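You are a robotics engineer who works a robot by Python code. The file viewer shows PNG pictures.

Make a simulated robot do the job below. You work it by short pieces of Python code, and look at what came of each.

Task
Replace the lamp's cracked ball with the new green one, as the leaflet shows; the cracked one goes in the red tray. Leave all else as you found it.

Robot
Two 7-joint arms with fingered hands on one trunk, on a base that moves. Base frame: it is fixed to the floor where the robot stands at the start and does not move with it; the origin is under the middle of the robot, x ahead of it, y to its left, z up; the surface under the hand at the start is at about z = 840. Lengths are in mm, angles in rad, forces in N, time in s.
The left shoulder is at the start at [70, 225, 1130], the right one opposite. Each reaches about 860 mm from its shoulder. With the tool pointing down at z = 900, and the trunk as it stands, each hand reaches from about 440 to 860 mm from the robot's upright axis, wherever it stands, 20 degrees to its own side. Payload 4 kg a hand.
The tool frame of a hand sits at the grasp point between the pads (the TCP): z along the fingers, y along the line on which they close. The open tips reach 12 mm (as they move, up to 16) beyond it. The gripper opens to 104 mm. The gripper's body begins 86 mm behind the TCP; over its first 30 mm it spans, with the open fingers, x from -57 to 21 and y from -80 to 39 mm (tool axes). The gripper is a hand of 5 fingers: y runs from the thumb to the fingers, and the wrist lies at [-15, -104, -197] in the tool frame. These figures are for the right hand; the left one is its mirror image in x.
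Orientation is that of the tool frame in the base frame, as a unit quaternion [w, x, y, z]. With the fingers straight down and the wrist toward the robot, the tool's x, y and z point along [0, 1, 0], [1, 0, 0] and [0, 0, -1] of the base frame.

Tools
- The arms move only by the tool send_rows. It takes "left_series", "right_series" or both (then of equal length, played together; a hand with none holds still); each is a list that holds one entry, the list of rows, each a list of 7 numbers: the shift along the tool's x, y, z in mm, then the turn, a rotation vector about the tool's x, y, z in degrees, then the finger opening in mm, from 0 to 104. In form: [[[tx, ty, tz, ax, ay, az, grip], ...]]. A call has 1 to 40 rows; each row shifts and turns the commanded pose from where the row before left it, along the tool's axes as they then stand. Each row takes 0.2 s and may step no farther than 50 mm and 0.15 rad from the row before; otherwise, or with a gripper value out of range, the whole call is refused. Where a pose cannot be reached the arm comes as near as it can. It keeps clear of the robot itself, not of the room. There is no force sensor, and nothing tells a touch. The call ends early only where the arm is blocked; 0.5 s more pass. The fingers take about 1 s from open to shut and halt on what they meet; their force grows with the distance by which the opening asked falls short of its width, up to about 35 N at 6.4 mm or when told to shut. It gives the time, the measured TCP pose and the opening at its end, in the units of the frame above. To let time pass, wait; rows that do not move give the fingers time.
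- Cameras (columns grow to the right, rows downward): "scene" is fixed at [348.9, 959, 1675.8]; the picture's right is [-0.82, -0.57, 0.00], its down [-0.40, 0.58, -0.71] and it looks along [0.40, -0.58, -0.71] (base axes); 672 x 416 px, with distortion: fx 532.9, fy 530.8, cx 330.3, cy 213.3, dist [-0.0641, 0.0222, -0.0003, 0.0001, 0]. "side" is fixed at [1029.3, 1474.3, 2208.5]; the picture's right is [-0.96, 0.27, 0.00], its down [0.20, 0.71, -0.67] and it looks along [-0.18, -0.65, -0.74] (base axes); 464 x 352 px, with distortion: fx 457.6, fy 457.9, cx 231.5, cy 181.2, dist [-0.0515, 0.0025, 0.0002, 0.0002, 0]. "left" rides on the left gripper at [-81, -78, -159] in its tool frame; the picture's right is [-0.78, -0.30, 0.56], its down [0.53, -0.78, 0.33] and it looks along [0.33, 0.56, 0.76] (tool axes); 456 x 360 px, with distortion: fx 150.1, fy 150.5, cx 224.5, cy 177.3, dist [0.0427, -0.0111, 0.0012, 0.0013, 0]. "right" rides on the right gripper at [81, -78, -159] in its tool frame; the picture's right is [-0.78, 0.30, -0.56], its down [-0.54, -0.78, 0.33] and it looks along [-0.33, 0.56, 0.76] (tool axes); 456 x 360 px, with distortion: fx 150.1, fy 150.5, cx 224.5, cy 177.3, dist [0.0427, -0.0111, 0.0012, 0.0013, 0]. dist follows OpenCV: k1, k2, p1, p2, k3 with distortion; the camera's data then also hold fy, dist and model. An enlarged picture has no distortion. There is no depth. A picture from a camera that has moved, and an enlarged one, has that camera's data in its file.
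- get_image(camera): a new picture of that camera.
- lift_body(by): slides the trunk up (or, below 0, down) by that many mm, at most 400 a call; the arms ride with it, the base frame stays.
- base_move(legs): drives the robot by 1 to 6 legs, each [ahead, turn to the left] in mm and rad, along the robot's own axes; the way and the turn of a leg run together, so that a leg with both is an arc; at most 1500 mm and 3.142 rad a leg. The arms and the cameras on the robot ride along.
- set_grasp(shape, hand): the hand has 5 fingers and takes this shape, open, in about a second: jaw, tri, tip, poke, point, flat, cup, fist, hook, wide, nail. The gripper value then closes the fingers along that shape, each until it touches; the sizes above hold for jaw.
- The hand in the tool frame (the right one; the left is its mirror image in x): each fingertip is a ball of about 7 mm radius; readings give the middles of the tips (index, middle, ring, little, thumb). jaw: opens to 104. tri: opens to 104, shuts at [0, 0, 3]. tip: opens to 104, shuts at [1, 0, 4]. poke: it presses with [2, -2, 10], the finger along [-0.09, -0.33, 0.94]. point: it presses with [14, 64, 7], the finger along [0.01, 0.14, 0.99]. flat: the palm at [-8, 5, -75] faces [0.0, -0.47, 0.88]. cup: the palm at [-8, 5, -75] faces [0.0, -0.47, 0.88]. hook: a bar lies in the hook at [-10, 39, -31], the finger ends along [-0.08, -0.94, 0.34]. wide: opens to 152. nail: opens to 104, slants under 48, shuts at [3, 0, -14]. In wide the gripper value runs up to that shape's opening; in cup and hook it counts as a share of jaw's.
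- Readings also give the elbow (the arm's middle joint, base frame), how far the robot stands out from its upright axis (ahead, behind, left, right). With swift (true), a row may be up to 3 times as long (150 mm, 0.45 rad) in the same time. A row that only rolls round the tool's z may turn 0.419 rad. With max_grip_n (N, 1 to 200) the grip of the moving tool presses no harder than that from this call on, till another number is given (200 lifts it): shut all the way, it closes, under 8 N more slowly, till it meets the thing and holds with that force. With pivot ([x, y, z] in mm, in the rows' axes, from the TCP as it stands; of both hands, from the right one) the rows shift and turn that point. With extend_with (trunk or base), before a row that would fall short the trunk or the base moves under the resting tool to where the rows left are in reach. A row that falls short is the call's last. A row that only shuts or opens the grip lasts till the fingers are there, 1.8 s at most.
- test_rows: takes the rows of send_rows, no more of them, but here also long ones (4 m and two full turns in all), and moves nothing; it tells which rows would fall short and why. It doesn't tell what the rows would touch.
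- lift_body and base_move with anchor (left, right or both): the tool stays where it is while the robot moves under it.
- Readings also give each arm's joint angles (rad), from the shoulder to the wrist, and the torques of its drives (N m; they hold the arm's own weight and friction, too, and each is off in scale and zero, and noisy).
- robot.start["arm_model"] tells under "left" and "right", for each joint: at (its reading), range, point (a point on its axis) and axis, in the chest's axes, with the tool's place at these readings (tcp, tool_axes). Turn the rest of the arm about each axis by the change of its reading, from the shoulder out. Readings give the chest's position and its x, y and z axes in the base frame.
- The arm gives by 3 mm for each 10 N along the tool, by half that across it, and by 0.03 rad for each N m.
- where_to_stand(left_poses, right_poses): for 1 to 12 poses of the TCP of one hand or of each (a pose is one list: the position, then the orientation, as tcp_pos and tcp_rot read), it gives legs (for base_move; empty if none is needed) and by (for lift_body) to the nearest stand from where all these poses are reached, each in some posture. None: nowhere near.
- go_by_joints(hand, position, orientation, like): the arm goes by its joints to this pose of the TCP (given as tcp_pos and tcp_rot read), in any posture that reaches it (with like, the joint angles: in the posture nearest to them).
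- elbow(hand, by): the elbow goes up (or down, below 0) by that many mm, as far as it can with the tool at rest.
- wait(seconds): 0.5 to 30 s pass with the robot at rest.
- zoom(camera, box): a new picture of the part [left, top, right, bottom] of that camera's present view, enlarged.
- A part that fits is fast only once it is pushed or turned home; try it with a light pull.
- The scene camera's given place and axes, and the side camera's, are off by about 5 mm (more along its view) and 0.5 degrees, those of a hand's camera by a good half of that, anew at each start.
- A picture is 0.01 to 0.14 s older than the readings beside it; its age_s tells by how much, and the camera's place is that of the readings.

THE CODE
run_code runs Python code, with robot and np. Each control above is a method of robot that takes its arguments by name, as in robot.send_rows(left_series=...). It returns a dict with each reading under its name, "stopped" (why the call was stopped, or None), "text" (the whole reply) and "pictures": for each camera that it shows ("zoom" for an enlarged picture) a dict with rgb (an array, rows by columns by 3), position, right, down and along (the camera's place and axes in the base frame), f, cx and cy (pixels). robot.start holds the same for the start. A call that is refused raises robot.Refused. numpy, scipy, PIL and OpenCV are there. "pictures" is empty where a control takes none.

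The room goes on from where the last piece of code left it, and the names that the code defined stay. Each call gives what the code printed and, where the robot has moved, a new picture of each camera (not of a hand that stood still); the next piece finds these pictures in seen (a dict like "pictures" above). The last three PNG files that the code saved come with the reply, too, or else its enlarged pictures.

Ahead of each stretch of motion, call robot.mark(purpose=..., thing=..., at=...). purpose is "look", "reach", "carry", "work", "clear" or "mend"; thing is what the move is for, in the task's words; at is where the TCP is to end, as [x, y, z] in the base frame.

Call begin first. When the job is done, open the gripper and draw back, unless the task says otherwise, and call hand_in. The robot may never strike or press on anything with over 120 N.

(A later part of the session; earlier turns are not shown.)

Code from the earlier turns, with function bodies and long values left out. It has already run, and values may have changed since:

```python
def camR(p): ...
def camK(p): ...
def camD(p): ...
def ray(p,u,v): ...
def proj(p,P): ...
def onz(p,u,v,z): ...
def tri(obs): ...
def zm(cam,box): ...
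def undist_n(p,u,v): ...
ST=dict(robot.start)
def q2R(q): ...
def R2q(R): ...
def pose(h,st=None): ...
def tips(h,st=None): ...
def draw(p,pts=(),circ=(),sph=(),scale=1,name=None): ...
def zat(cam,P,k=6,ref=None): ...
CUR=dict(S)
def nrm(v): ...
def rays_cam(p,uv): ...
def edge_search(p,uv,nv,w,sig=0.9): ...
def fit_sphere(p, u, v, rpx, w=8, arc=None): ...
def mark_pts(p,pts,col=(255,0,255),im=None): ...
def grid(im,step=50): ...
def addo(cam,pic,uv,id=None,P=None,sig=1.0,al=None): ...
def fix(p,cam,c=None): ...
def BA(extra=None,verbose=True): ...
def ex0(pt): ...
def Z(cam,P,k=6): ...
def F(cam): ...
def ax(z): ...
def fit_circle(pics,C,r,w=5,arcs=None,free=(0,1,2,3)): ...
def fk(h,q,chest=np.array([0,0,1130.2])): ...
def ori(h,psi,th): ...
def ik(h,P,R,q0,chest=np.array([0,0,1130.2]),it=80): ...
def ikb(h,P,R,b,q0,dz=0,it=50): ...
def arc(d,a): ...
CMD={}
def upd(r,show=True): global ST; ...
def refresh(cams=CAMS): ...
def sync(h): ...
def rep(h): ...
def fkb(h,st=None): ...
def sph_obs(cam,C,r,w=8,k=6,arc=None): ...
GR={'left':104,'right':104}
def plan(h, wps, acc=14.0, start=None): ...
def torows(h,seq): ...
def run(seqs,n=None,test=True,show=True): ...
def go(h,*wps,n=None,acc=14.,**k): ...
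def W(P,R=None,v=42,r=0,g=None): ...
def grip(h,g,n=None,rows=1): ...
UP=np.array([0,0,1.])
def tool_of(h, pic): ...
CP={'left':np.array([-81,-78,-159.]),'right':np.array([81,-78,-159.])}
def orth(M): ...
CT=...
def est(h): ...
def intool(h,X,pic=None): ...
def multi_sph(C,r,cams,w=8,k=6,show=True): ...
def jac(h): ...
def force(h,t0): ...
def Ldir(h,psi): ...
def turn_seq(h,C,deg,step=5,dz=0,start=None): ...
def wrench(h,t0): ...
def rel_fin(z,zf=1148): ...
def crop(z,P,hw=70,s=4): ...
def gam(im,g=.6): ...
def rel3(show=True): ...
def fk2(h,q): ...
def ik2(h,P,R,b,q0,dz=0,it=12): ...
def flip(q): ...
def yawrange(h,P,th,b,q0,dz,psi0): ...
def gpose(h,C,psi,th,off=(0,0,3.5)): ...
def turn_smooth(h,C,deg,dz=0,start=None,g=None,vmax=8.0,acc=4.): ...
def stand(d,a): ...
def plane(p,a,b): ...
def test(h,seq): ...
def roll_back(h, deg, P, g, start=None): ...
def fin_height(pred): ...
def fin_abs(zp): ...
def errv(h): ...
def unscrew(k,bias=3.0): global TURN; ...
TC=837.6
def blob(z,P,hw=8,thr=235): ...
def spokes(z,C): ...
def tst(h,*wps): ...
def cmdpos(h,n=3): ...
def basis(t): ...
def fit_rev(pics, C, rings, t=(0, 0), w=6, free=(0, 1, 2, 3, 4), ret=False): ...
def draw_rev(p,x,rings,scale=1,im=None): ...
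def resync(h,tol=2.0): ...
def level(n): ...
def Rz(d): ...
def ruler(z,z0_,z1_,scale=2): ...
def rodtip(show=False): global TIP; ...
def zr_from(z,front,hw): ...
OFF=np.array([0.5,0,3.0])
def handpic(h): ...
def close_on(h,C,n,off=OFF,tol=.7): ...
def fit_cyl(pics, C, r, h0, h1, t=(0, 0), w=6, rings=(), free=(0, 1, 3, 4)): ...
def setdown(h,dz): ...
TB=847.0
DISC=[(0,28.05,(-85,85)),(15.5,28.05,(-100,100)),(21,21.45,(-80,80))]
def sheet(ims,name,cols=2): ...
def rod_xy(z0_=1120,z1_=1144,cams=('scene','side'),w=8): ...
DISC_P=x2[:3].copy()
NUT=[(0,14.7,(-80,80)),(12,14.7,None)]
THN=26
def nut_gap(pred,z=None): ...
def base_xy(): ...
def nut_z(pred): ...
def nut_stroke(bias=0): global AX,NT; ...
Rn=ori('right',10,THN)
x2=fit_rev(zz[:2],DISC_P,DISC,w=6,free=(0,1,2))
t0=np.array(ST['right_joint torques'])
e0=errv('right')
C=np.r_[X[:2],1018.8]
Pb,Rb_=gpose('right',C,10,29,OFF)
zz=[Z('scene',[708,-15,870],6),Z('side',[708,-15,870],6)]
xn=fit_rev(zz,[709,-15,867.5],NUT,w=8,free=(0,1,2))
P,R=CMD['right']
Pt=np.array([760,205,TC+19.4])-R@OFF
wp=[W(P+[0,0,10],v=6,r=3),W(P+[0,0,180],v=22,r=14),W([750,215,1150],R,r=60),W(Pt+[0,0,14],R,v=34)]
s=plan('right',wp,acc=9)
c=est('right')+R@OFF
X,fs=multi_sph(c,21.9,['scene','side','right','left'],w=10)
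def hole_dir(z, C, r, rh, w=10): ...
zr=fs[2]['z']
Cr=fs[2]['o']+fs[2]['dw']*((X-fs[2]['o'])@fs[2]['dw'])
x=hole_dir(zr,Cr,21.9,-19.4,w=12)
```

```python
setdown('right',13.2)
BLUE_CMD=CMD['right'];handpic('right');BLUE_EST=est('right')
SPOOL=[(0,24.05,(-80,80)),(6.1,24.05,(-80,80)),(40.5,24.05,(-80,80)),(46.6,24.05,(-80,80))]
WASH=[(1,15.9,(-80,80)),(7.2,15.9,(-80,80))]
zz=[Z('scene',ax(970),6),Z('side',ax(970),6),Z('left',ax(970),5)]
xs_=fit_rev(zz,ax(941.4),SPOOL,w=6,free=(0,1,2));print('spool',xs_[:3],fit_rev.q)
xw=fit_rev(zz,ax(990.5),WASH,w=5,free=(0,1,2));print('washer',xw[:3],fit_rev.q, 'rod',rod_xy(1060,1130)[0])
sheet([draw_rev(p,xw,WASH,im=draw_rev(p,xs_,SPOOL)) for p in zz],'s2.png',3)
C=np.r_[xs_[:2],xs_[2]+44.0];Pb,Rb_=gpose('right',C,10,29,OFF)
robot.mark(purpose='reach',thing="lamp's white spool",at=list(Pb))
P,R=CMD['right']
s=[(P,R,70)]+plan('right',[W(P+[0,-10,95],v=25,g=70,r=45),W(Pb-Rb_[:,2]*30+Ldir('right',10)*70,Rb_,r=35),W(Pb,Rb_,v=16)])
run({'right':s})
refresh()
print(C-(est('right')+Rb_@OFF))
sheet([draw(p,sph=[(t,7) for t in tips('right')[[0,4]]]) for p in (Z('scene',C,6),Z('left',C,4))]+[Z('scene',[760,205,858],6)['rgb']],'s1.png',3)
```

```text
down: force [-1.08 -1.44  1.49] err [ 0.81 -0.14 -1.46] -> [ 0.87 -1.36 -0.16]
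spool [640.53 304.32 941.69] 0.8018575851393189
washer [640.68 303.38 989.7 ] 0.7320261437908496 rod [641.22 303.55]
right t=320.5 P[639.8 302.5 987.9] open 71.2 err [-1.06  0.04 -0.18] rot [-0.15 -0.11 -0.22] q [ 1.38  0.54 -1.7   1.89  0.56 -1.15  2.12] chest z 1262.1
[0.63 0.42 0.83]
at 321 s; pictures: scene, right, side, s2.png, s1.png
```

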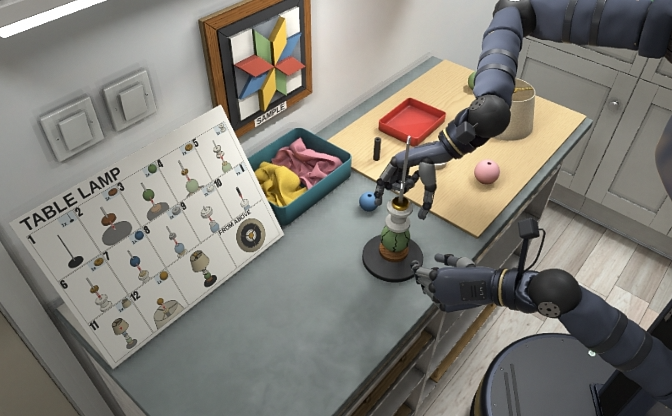

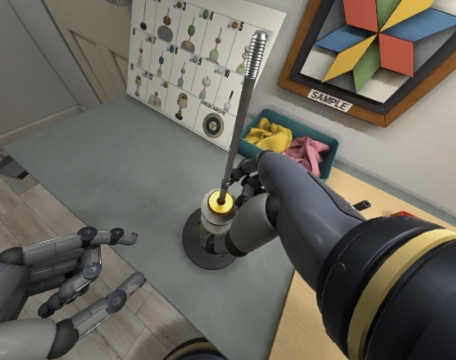

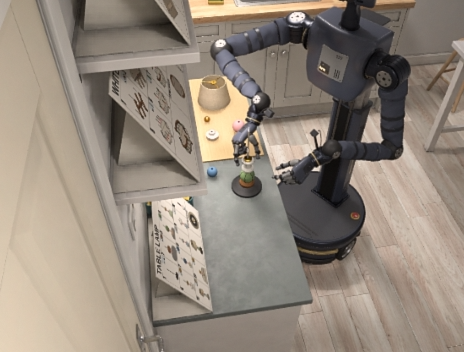

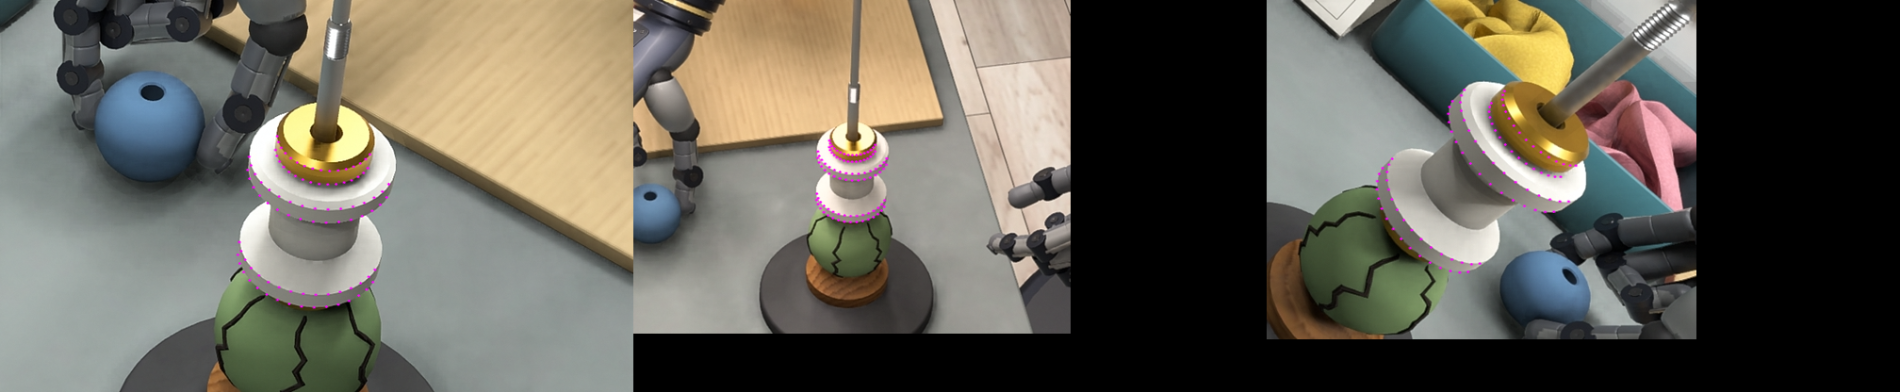

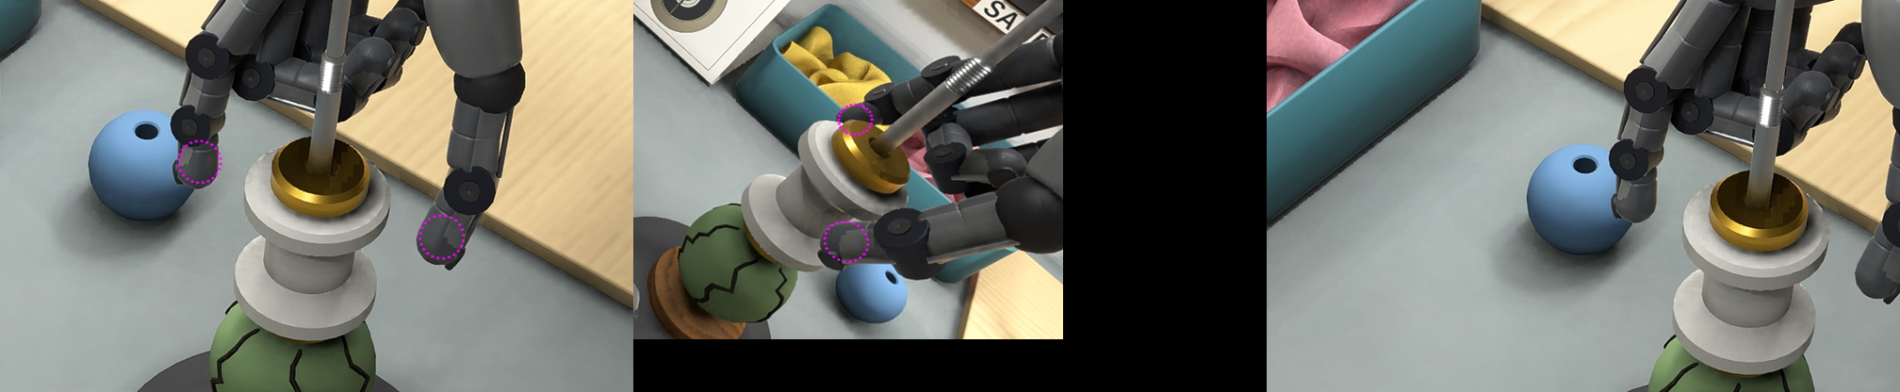

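```python
OFF=np.array([0.5,0,4.4])
close_on('right',C,8)
robot.mark(purpose='carry',thing="lamp's white spool and brass washer",at=[695,92,895])
P,R=CMD['right']
go('right',W(P+[0,0,10],v=6,r=3),W(P+[0,0,120],v=18),acc=6)
refresh()
c=est('right')+R@OFF
zz=[Z('scene',c-[0,0,15],6),Z('side',c-[0,0,15],6),Z('left',c-[0,0,15],4)]
x1=fit_rev(zz,c-[0,0,44],SPOOL,w=8);print('spool',x1[:3],x1[:3]-c,np.degrees(x1[3:]),fit_rev.q,ST['right_fingertips'])
print('rod',rod_xy(1130,1146,cams=('scene','left'))[0])
sheet([draw_rev(p,x1,SPOOL) for p in zz],'s1.png',3)
```

```text
centring [0.63 0.42 0.83]
right t=322.8 P[642.  302.2 987.6] open 41.8 err [ 0.51 -0.68 -1.31] rot [-0.08 -0.03 -0.21] q [ 1.38  0.54 -1.7   1.88  0.56 -1.15  2.11] chest z 1262.1
   [-0.1, 26.5, 3.0] [-0.3, -30.7, 3.1]
right t=325.3 P[ 640.5  304.  1109.6] open 41.7 err [-0.99  1.12  0.69] rot [ 0.03 -0.12 -0.14] q [ 1.61  0.56 -1.57  1.94  0.86 -1.28  2.  ] chest z 1261.3
spool [ 640.39  303.73 1062.94] [ -0.03  -2.66 -42.47] [0.25 0.6 ] 0.8576779026217228 [[-0.1, 26.5, 3.0], [-9.0, -1.7, -58.9], [-25.2, -5.5, -64.9], [-36.8, -4.6, -70.0], [-0.3, -30.7, 3.1]]
rod [641.31 303.21]
at 325 s; pictures: scene, right, side, s1.png
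```

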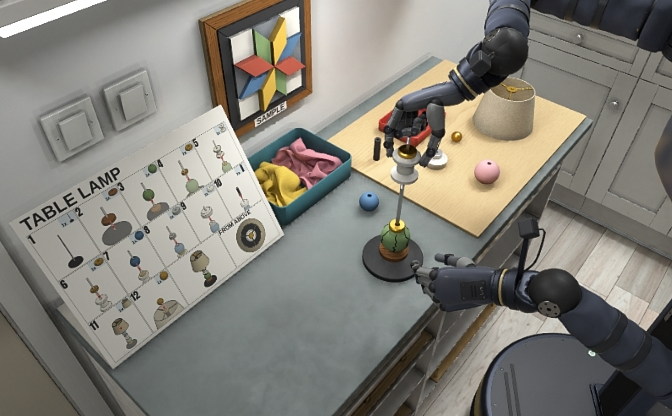

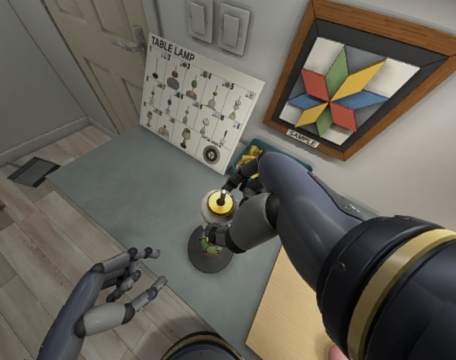

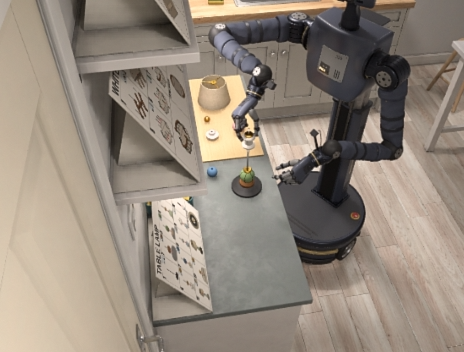

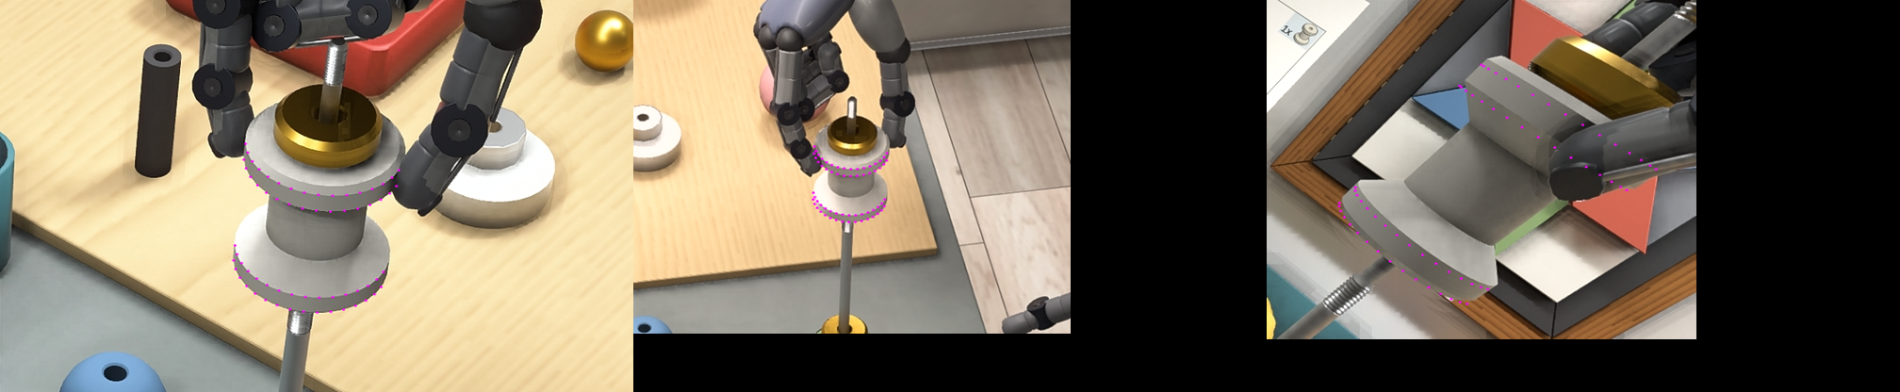

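```python
def close_on(h,C,n,off=None,tol=.7):
    off=OFF if off is None else off
    handpic(h);R=CMD[h][1];d=np.array(C)-(est(h)+R@off);print('  centring',d)
    s=[(CMD[h][0]+d,R,GR[h])]*2 if np.linalg.norm(d)>tol else []
    s+=[((s[-1] if s else CMD[h])[0],R,0)]
    run({h:s},n=n,test=False);print('  ',ST[h+'_fingertips'][0],ST[h+'_fingertips'][4])
resync('right');P,R=CMD['right']
Pt=np.array([695,92,TB+42.5])-R@OFF
wp=[W(P+[0,0,115],v=18,r=14),W([690,120,1170],R,r=70,v=32),W(Pt+[0,0,12],R,v=32)]
s=plan('right',wp,acc=6);print(len(s),test('right',s));run({'right':s})
refresh()
c=est('right')+R@OFF
zz=[Z('scene',c-[0,0,15],6),Z('side',c-[0,0,15],6),Z('right',c,5)]
x1=fit_rev(zz[:2],c-[0,0,42.5],SPOOL,w=8);print('spool',x1[:3],x1[:3]-c,np.degrees(x1[3:]),fit_rev.q,ST['right_fingertips'],errv('right'))
sheet([draw_rev(p,x1,SPOOL) for p in zz],'s1.png',3)
```

```text
24 every row is in reach
right t=330.5 P[695.2  88.  906.3] open 41.4 err [-0.25 -1.47  1.19] rot [-0.08 -0.03 -0.21] q [ 1.1   1.16 -1.67  2.02  0.34 -0.71  1.96] chest z 1263.2
spool [695.97  87.77 859.4 ] [  0.67  -2.8  -43.05] [0.2  0.84] 0.5949074074074074 [[-0.1, 26.5, 3.0], [-9.0, -1.7, -58.9], [-25.4, -4.1, -64.8], [-36.8, -4.6, -70.0], [-0.3, -30.0, 2.7]] [-0.15 -1.25  1.24]
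at 331 s; pictures: scene, right, side, s1.png
```

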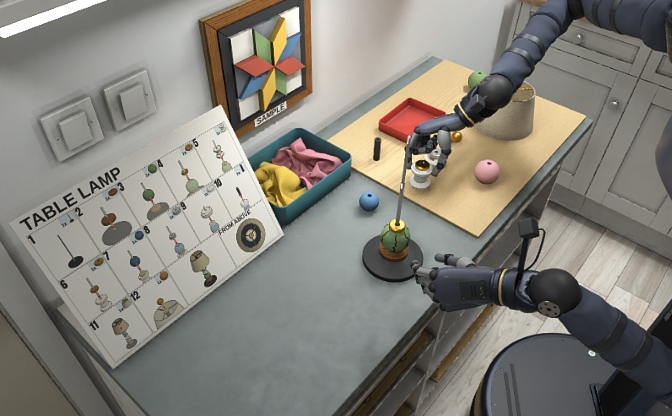

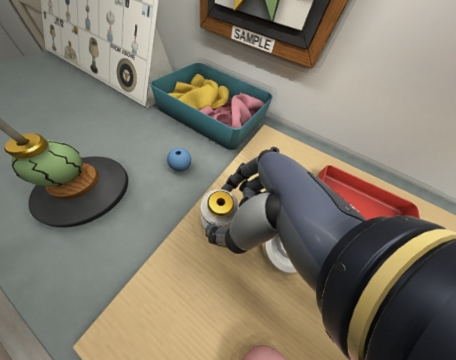

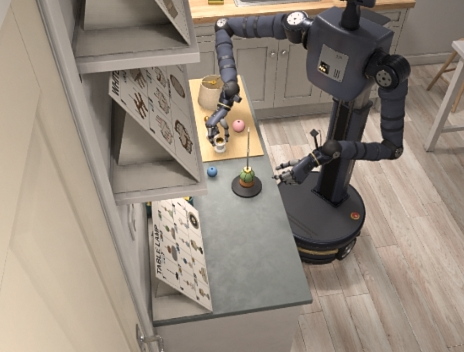

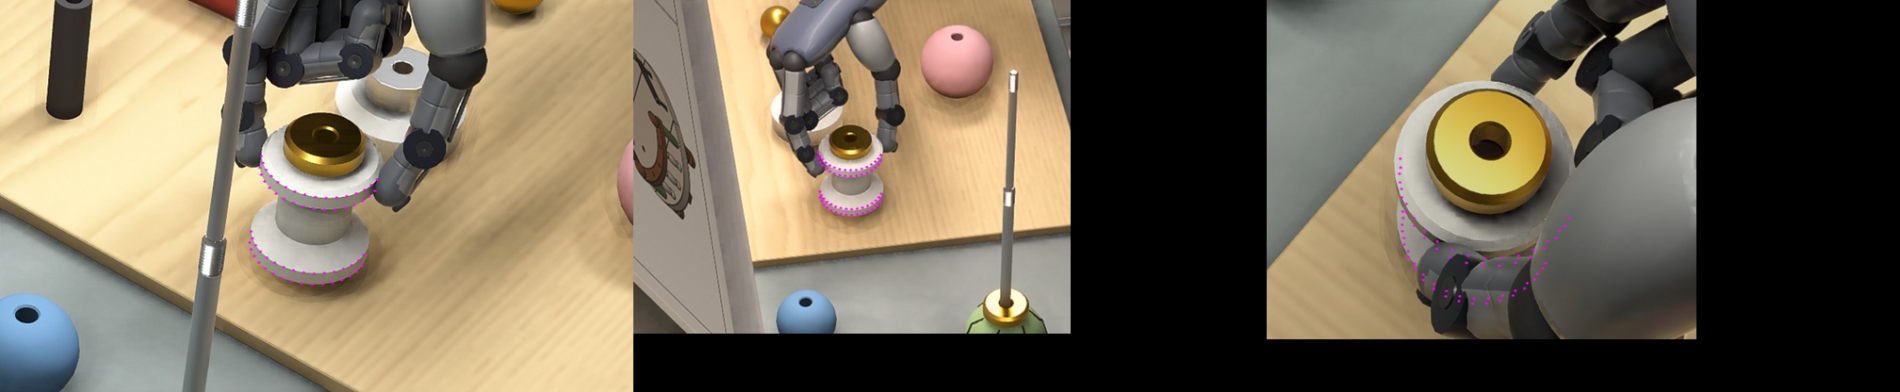

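```python
setdown('right',12.4)
SPOOL_CMD=CMD['right'];handpic('right');SPOOL_EST=est('right')
AX=rod_xy(1060,1130)[0];print('rod',AX,base_xy())
zz=[Z('scene',ax(937),6),Z('side',ax(937),6),Z('left',ax(937),6)]
xw=fit_rev(zz,ax(932.5),WASH,w=6,free=(0,1,2));print('washer',xw[:3],fit_rev.q)
C=np.r_[xw[:2],xw[2]+4.4];Pb,Rb_=gpose('right',C,10,30,OFF)
robot.mark(purpose='reach',thing="lamp's lower brass washer",at=list(Pb))
P,R=CMD['right']
s=[(P,R,70)]+plan('right',[W(P+[0,0,75],v=22,g=70,r=35),W(Pb-Rb_[:,2]*32+Ldir('right',10)*60,Rb_,r=35,g=52),W(Pb,Rb_,v=14)])
run({'right':s})
close_on('right',C,8)
refresh()
sheet([draw_rev(zz[0],xw,WASH),Z('scene',C+[0,0,10],5)['rgb'],gam(Z('left',C,5)['rgb'])],'s1.png',3)
```

```text
down: force [-0.43  0.02 -2.01] err [-0.15 -1.25  1.24] -> [-0.42 -1.86  0.97]
rod [641.2  303.45] [641.1  303.93]
washer [640.39 303.19 934.06] 0.4961832061068702
right t=335.4 P[639.8 300.7 942.8] open 51.7 err [-1.04  0.1   0.78] rot [ 0.03 -0.03 -0.18] q [ 1.21  0.55 -1.62  1.84  0.42 -1.12  2.09] chest z 1260.8
  centring [ 1.59  0.01 -0.21]
right t=337.7 P[643.5 299.7 940.9] open 29.4 err [ 1.07 -0.91 -0.91] rot [ 0.03 -0.03 -0.18] q [ 1.21  0.55 -1.62  1.83  0.42 -1.11  2.08] chest z 1260.8
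   [0.2, 19.4, 3.0] [-0.6, -21.8, 3.6]
at 338 s; pictures: scene, right, side, s1.png
```

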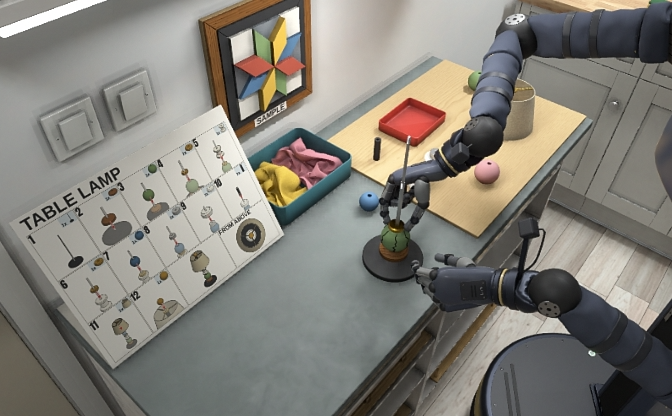

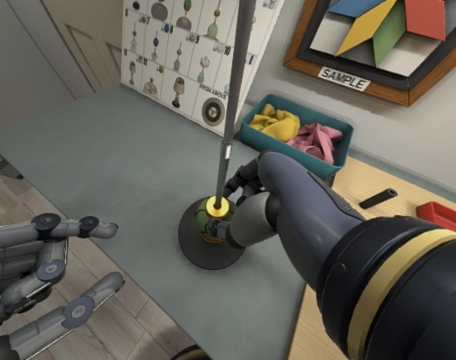

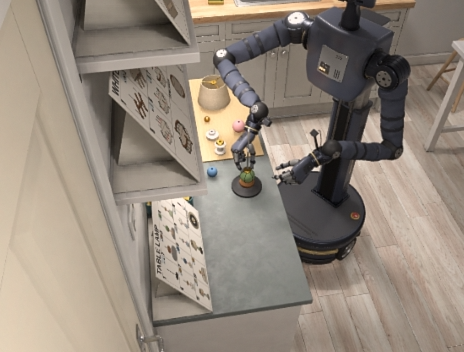

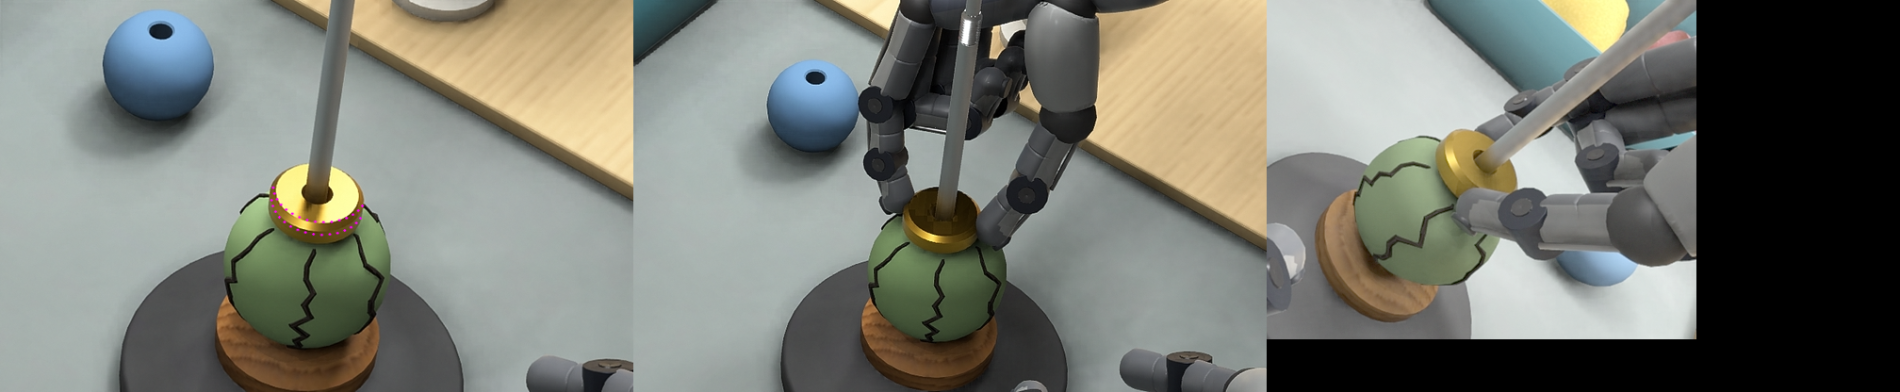

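```python
robot.mark(purpose='carry',thing="lamp's lower brass washer",at=[708,-15,888])
resync('right');P,R=CMD['right'];P=P+[-1,1,0]
Pt=np.array([709,-15,TB+21+12+5])-R@OFF
wp=[W(P+[0,0,10],v=6,r=3),W(P+[0,0,245],v=24,r=14),W([690,130,1150],R,r=70),W(Pt+[0,0,90],R,r=40),W(Pt+[0,0,16],R,v=22)]
s=plan('right',wp,acc=9);print(len(s),test('right',s));run({'right':s})
refresh()
c=est('right')+R@OFF
WASH=[(1.0,15.95,(-80,80)),(7.0,15.95,(-180,180)),(8.6,14.2,(-180,180)),(8.6,4.6,None)]
zz=[Z('scene',c-[0,0,10],6),Z('side',c-[0,0,10],6),Z('right',c-[0,0,5],6)]
x1=fit_rev(zz[:2],c-[0,0,5],WASH,w=6);print('washer',x1[:3],x1[:3]-c,np.degrees(x1[3:]),fit_rev.q,ST['right_fingertips'],errv('right'))
xn=fit_rev(zz[:2],[709,-15,867.5],NUT[:1],w=6,free=(0,1,2));print('nut',xn[:3],fit_rev.q)
sheet([draw_rev(p,xn,NUT,2,im=draw_rev(p,x1,WASH,2))[a:a+520,b:b+600] for p,a,b in zip(zz,(120,90,100),(360,160,150))],'s1.png',3)
```

```text
26 every row is in reach
right t=343.4 P[707.6 -18.9 903.6] open 29.0 err [-1.86 -1.31 -0.96] rot [ 0.13 -0.07 -0.28] q [ 0.92  1.44 -1.55  2.01  0.35 -0.41  1.85] chest z 1265.1
washer [707.12 -15.18 891.72] [-0.15  0.91 -7.27] [-0.46  1.25] 0.5252774352651048 [[0.2, 19.4, 3.0], [-8.4, -1.4, -59.5], [-24.2, -3.4, -66.0], [-36.3, -5.1, -70.2], [0.3, -21.5, 2.6]] [-1.67 -1.2  -1.71]
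nut [707.78 -14.27 867.58] 0.5648148148148148
at 343 s; pictures: scene, right, side, s1.png
```

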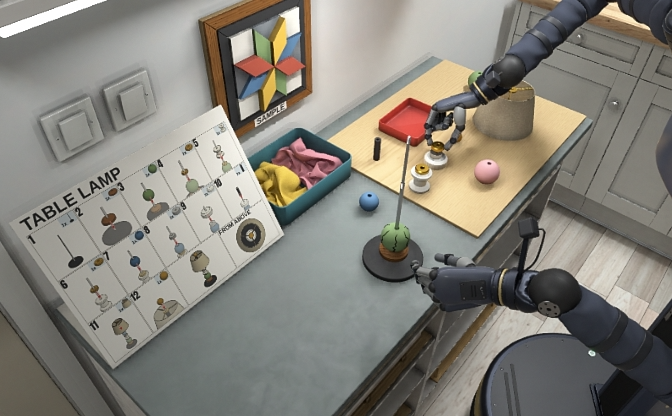

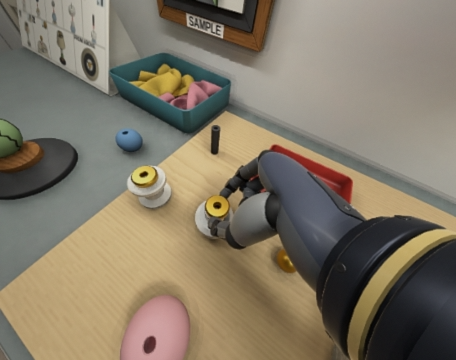

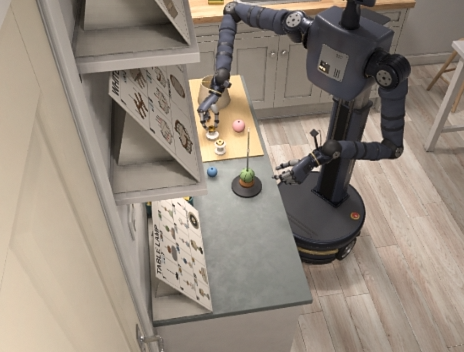

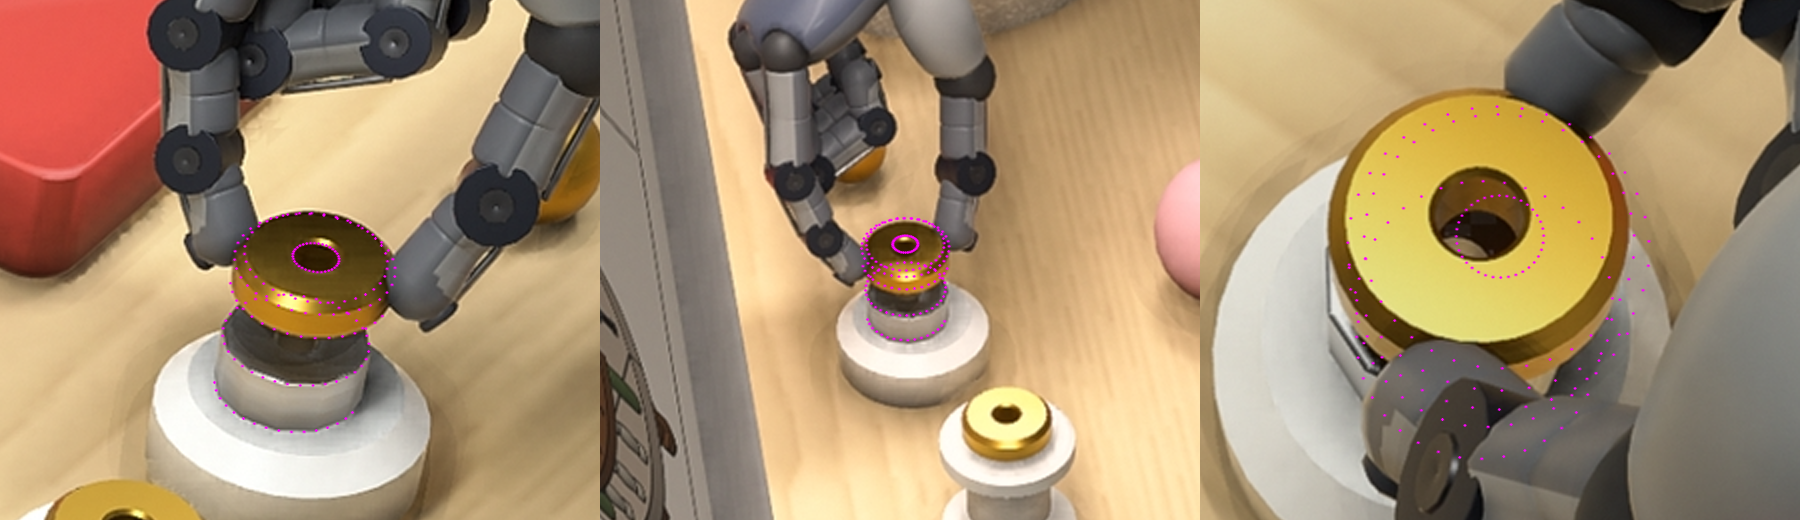

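```python
P,R=CMD['right'];t0=np.array(ST['right_joint torques']);e0=errv('right')
go('right',W(P+[.7,.9,-8],v=8,r=3),W(P+[.7,.9,-12],v=3),show=False)
print(force('right',t0)[0],e0,errv('right'))
WASH_CMD=CMD['right'];handpic('right');WASH_EST=est('right')
robot.mark(purpose='clear',thing="lamp's lower brass washer",at=list(CMD['right'][0]+[0,0,70]))
P,R=CMD['right']
s=[(P,R,52)]+plan('right',[W(P+[0,0,70],v=25,g=52)])
run({'right':s})
refresh()
zz=[Z('scene',[708,-15,880],6),Z('side',[708,-15,880],6),Z('right',[708,-15,880],6)]
x1=fit_rev(zz[:2],[708,-14.5,879.6],WASH,w=6,free=(0,1,2));print('washer',x1[:3],fit_rev.q);WASH_P=x1[:3].copy()
zt=Z('scene',[830,-125,865],5)
Xc,fs=multi_sph(ax(903.7),29,['scene','side','left'],w=8);print(Xc)
sheet([draw_rev(zz[0],x1,WASH),grid(zt['rgb'].astype(np.uint8))],'s1.png',2)
```

```text
[-2.02 -1.97 -1.76] [-1.67 -1.2  -1.71] [-1.91 -1.85 -0.74]
right t=347.1 P[711.  -16.9 960.3] open 50.7 err [ 0.84 -0.21 -2.26] rot [-0.06  0.05 -0.16] q [ 1.03  1.52 -1.5   2.11  0.69 -0.5   1.58] chest z 1259.9
washer [708.47 -13.75 881.34] 0.5678704856787049
  scene 85 [640.87 304.16 903.08] res [-0.07 -0.05  0.02]
  side 81 [637.09 293.93 891.48] res [ 0.13  0.05 -0.08]
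  left 87 [640.57 305.45 904.42] res [0.29 0.44 0.21]
[640.62 304.92 903.9 ]
at 347 s; pictures: scene, right, side, s1.png
```

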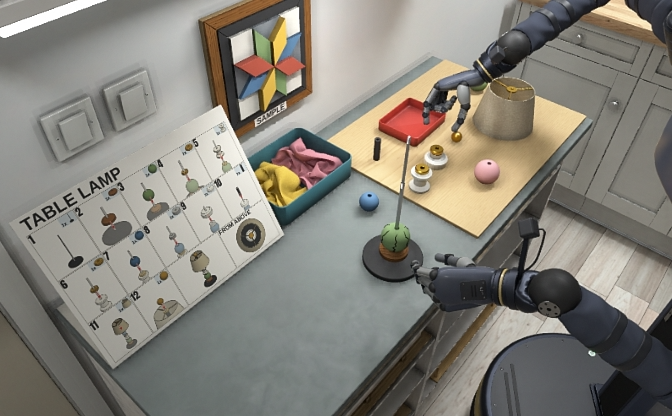

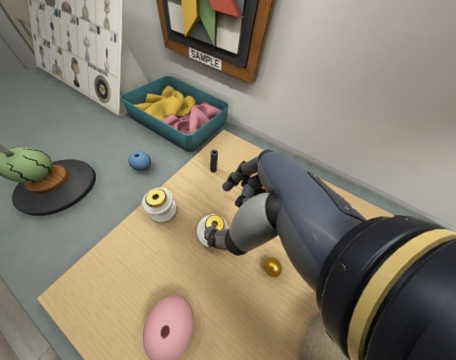

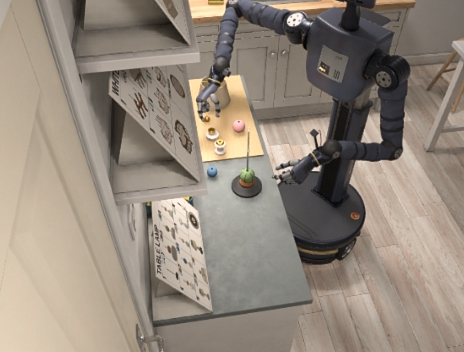

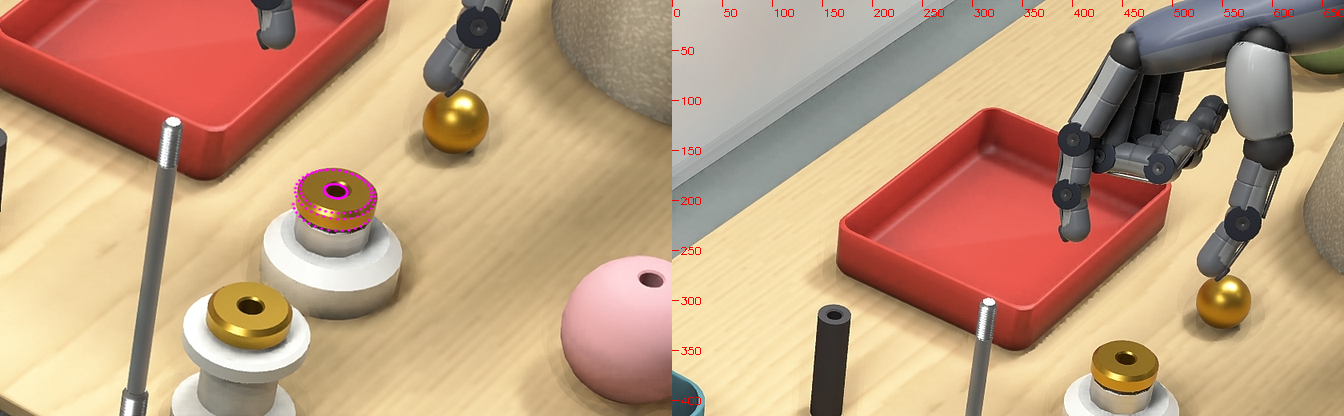

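```python
tc=np.array([onz(zt,*uv,871) for uv in [(162,222),(317,104),(503,183),(351,314)]]);print(tc,tc.mean(0));TRAY=tc.mean(0)
C=Xc.copy();Pb,Rb_=gpose('right',C,10,32,(0,0,4.4))
robot.mark(purpose='reach',thing='cracked ball',at=list(Pb))
r=upd(robot.set_grasp(shape='tri',hand='right'));GR['right']=104
resync('right')
go('right',W(Pb-Rb_[:,2]*45+Ldir('right',10)*75+UP*25,Rb_,r=45,g=84),W(Pb,Rb_,v=16))
close_on('right',C,10,off=(0,0,4.4))
refresh()
sheet([Z('scene',C+[0,0,20],5)['rgb'],gam(Z('left',C,4)['rgb']),gam(Z('right',C,3)['rgb'])],'s1.png',3)
```

```text
[[ 895.19  -54.29  871.  ]
 [ 883.06 -201.17  871.  ]
 [ 764.05 -191.21  871.  ]
 [ 775.7   -41.16  871.  ]] [ 829.5  -121.96  871.  ]
right t=351.3 P[641.5 301.8 906.6] open 84.9 err [ 0.48 -0.83 -1.03] rot [-0.01 -0.1  -0.23] q [ 1.02  0.54 -1.49  1.78  0.3  -1.07  2.02] chest z 1260.0
  centring [0.79 1.37 0.67]
right t=353.4 P[642.7 302.6 908.8] open 51.2 err [ 0.89 -1.4   0.5 ] rot [-0.01 -0.1  -0.23] q [ 1.02  0.53 -1.49  1.78  0.3  -1.07  2.02] chest z 1260.0
   [9.3, 31.3, 4.0] [0.6, -35.5, 3.2]
at 353 s; pictures: scene, right, side, s1.png
```

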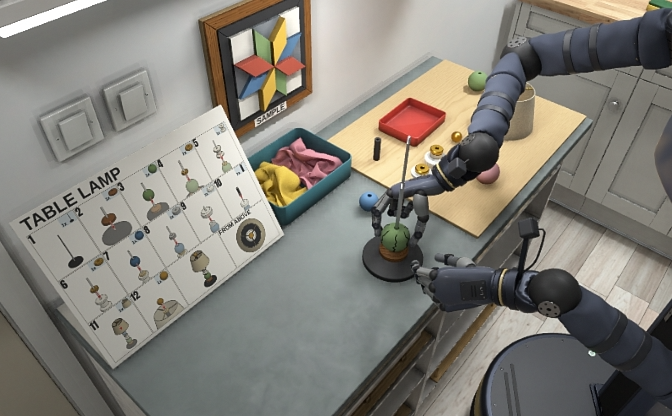

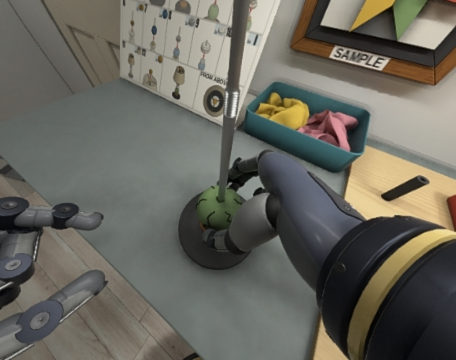

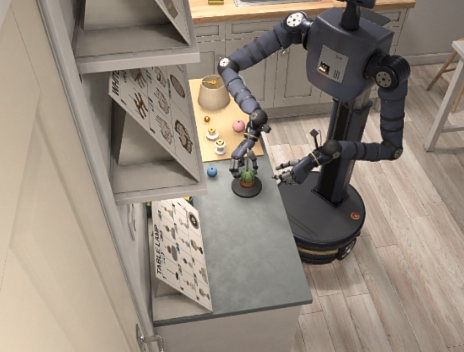

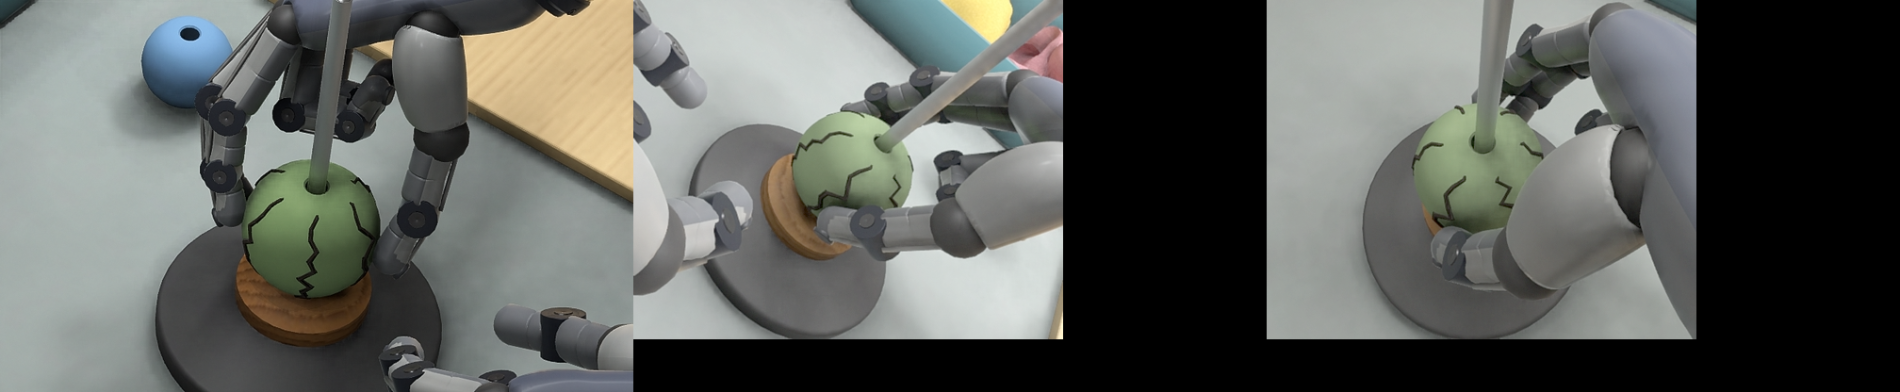

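```python
robot.mark(purpose='carry',thing='cracked ball',at=[TRAY[0],TRAY[1],882])
resync('right');P,R=CMD['right'];P=P+[-.7,.5,0];t0=np.array(ST['right_joint torques'])
go('right',W(P+[0,0,8],v=5,r=3),W(P+[0,0,60],v=14),acc=7)
b=base_xy();print(b,errv('right'),force('right',t0)[0])
assert np.linalg.norm(b-[641.1,303.9])<2
Rt=ori('right',-30,32);Pt=np.r_[TRAY[:2],TB+3+28.6]-Rt@[0,0,4.4]
wp=[W(P+[0,0,305],v=22,r=14),W([740,110,1160],R,r=80),W(Pt+[0,0,100],Rt,r=45),W(Pt+[0,0,14],Rt,v=22)]
s=plan('right',wp,acc=9);print(len(s),test('right',s));run({'right':s})
refresh()
c=est('right')+Rt@[0,0,4.4]
X,fs=multi_sph(c,29,['scene','right'],w=10);print(X,X-c,errv('right'),ST['right_fingertips'],base_xy())
sheet([fs[0]['im'],gam(Z('right',c,2.5)['rgb'])],'s1.png',2)
```

```text
right t=355.1 P[641.2 304.4 968. ] open 49.9 err [ 0.09 -0.1  -0.3 ] rot [-0.01 -0.1  -0.23] q [ 1.12  0.56 -1.45  1.87  0.43 -1.17  1.98] chest z 1259.6
[641.1  303.94] [ 0.85 -0.75 -0.31] [1.32 1.44 0.03]
30 every row is in reach
right t=361.5 P[ 826.6 -125.   896.2] open 49.6 err [-1.73 -1.02 -0.13] rot [-0.22 -0.27 -0.09] q [ 0.86  1.42 -1.43  1.81  0.3  -0.73  2.35] chest z 1255.8
  scene 82 [ 828.11 -124.93  892.04] res [-0.09 -0.04  0.01]
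  right 69 [ 829.08 -122.65  891.93] res [0.96 0.63 0.32]
[ 827.39 -123.05  893.35] [-0.54 -0.17  1.56] [-1.69 -0.96 -0.46] [[9.3, 31.3, 4.0], [-8.7, 30.9, 4.3], [-24.9, -4.7, -65.0], [-37.0, -5.5, -71.5], [0.7, -34.9, 2.5]] [641.1  303.94]
at 362 s; pictures: scene, right, side, s1.png
```

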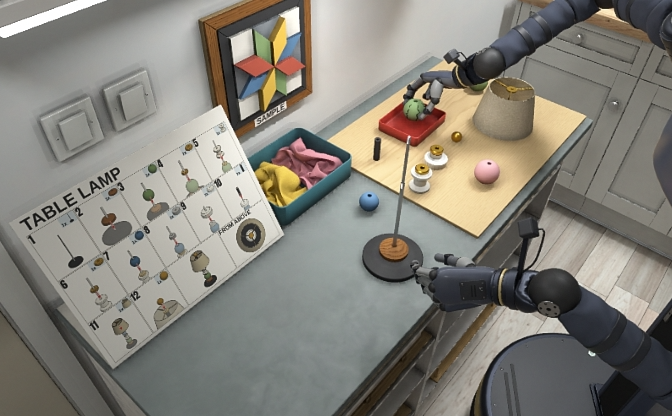

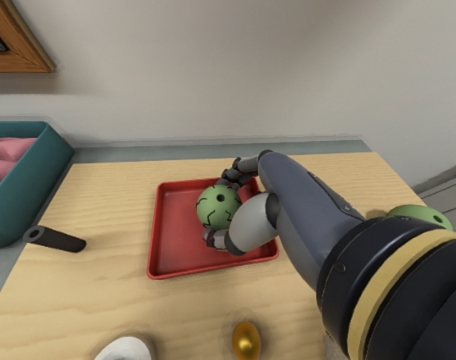

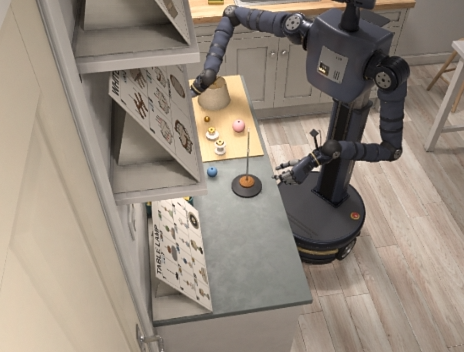

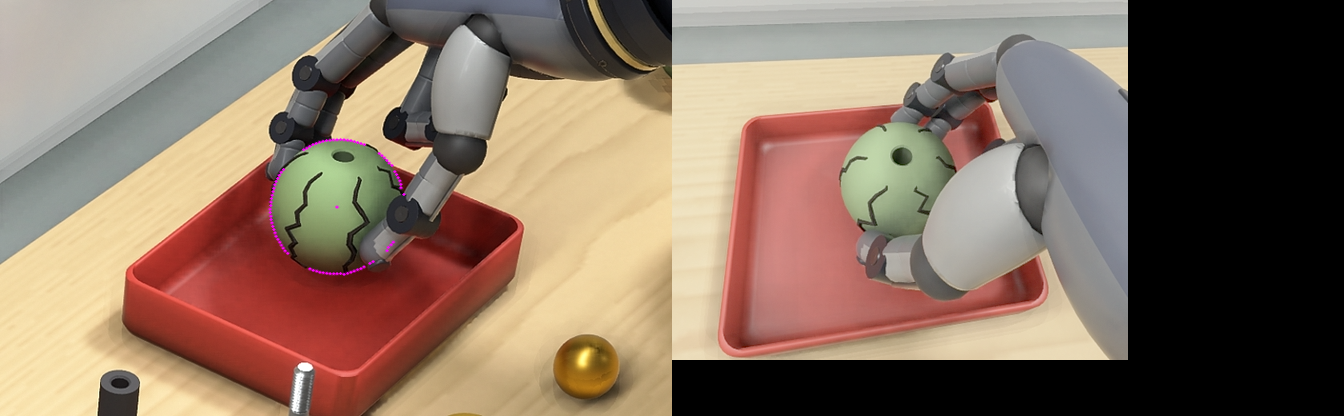

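```python
setdown('right',14.3)
TIP=np.array([641.2,303.6,1147.4])
def virt(h,P,R):
    p=dict(CUR[h]);Rc=CT[h]@R.T;p['position']=P+R@CP[h];p['right'],p['down'],p['along']=Rc;return p
for ps,th in ((55,60),(45,65),(40,60),(45,70),(40,70)):
    R=ori('left',ps,th);P=np.array([408,372,1112])-R@CP['left'];print(ps,th,P.round(),np.linalg.norm(P[:2]-AX).round(),proj(virt('left',P,R),[TIP,TIP+[0,0,60],ax(1040),ax(904)]).round().tolist())
RV=ori('left',43,66);PV=np.array([408,372,1112])-RV@CP['left']
Rg=ori('right',-10,32);G=np.array([760,-387,TB+28.6]);Pg=G-Rg@[0,0,4.4]
robot.mark(purpose='reach',thing='new green ball',at=list(Pg))
P,R=CMD['right'];resync('left')
s=[(P,R,72)]+plan('right',[W(P+[0,0,100],v=25,g=72,r=45),W([800,-330,1000],Rg,r=50,g=86),W(Pg+[0,0,100]+Ldir('right',-10)*20,Rg,r=30),W(Pg+[0,0,50]+Ldir('right',-10)*10,Rg,v=22)])
print(test('right',s))
run({'right':s,'left':plan('left',[W(PV,RV,v=10)])})
refresh()
X,fs=multi_sph(G,29,['scene','right'],w=14);print(X,errv('right'))
sheet([f['im'] for f in fs]+[Z('scene',TRAY,5)['rgb']],'s1.png',3)
```

```text
down: force [ 0.14 -0.1  -0.09] err [-1.69 -0.96 -0.46] -> [-1.38 -1.31 -0.43]
55 60 [532. 380. 962.] 133.0 [[450.0, 86.0], [491.0, 36.0], [336.0, 170.0], [274.0, 216.0]]
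45 65 [541. 349. 971.] 110.0 [[381.0, 83.0], [459.0, 11.0], [298.0, 158.0], [247.0, 204.0]]
40 60 [530. 348. 962.] 119.0 [[381.0, 50.0], [453.0, -33.0], [298.0, 140.0], [251.0, 192.0]]
45 70 [549. 341. 982.] 99.0 [[362.0, 101.0], [434.0, 40.0], [286.0, 165.0], [235.0, 209.0]]
40 70 [546. 329. 982.] 99.0 [[347.0, 89.0], [414.0, 26.0], [276.0, 156.0], [228.0, 201.0]]
every row is in reach
right t=366.9 P[ 756.5 -399.5  928.5] open 86.0 err [-1.36 -0.36 -0.83] rot [ 0.15 -0.07 -0.4 ] q [ 1.74  1.96 -2.21  1.34  2.52 -0.51 -0.41] chest z 1263.0
left t=366.9 P[541.8 341.7 972.6] open 30.6 err [ 0.16 -1.36 -0.73] rot [0.06 0.08 0.21] q [ 0.01  0.48 -0.35  2.07  0.61 -0.63  1.16] chest z 1263.0
  scene 119 [ 760.56 -389.38  872.58] res [-0.16 -0.03 -0.03]
  right 112 [ 762.11 -383.79  873.61] res [1.96 0.43 0.72]
[ 759.21 -384.41  875.54] [-2.08 -0.7  -0.18]
at 367 s; pictures: scene, right, left, side, s1.png
```

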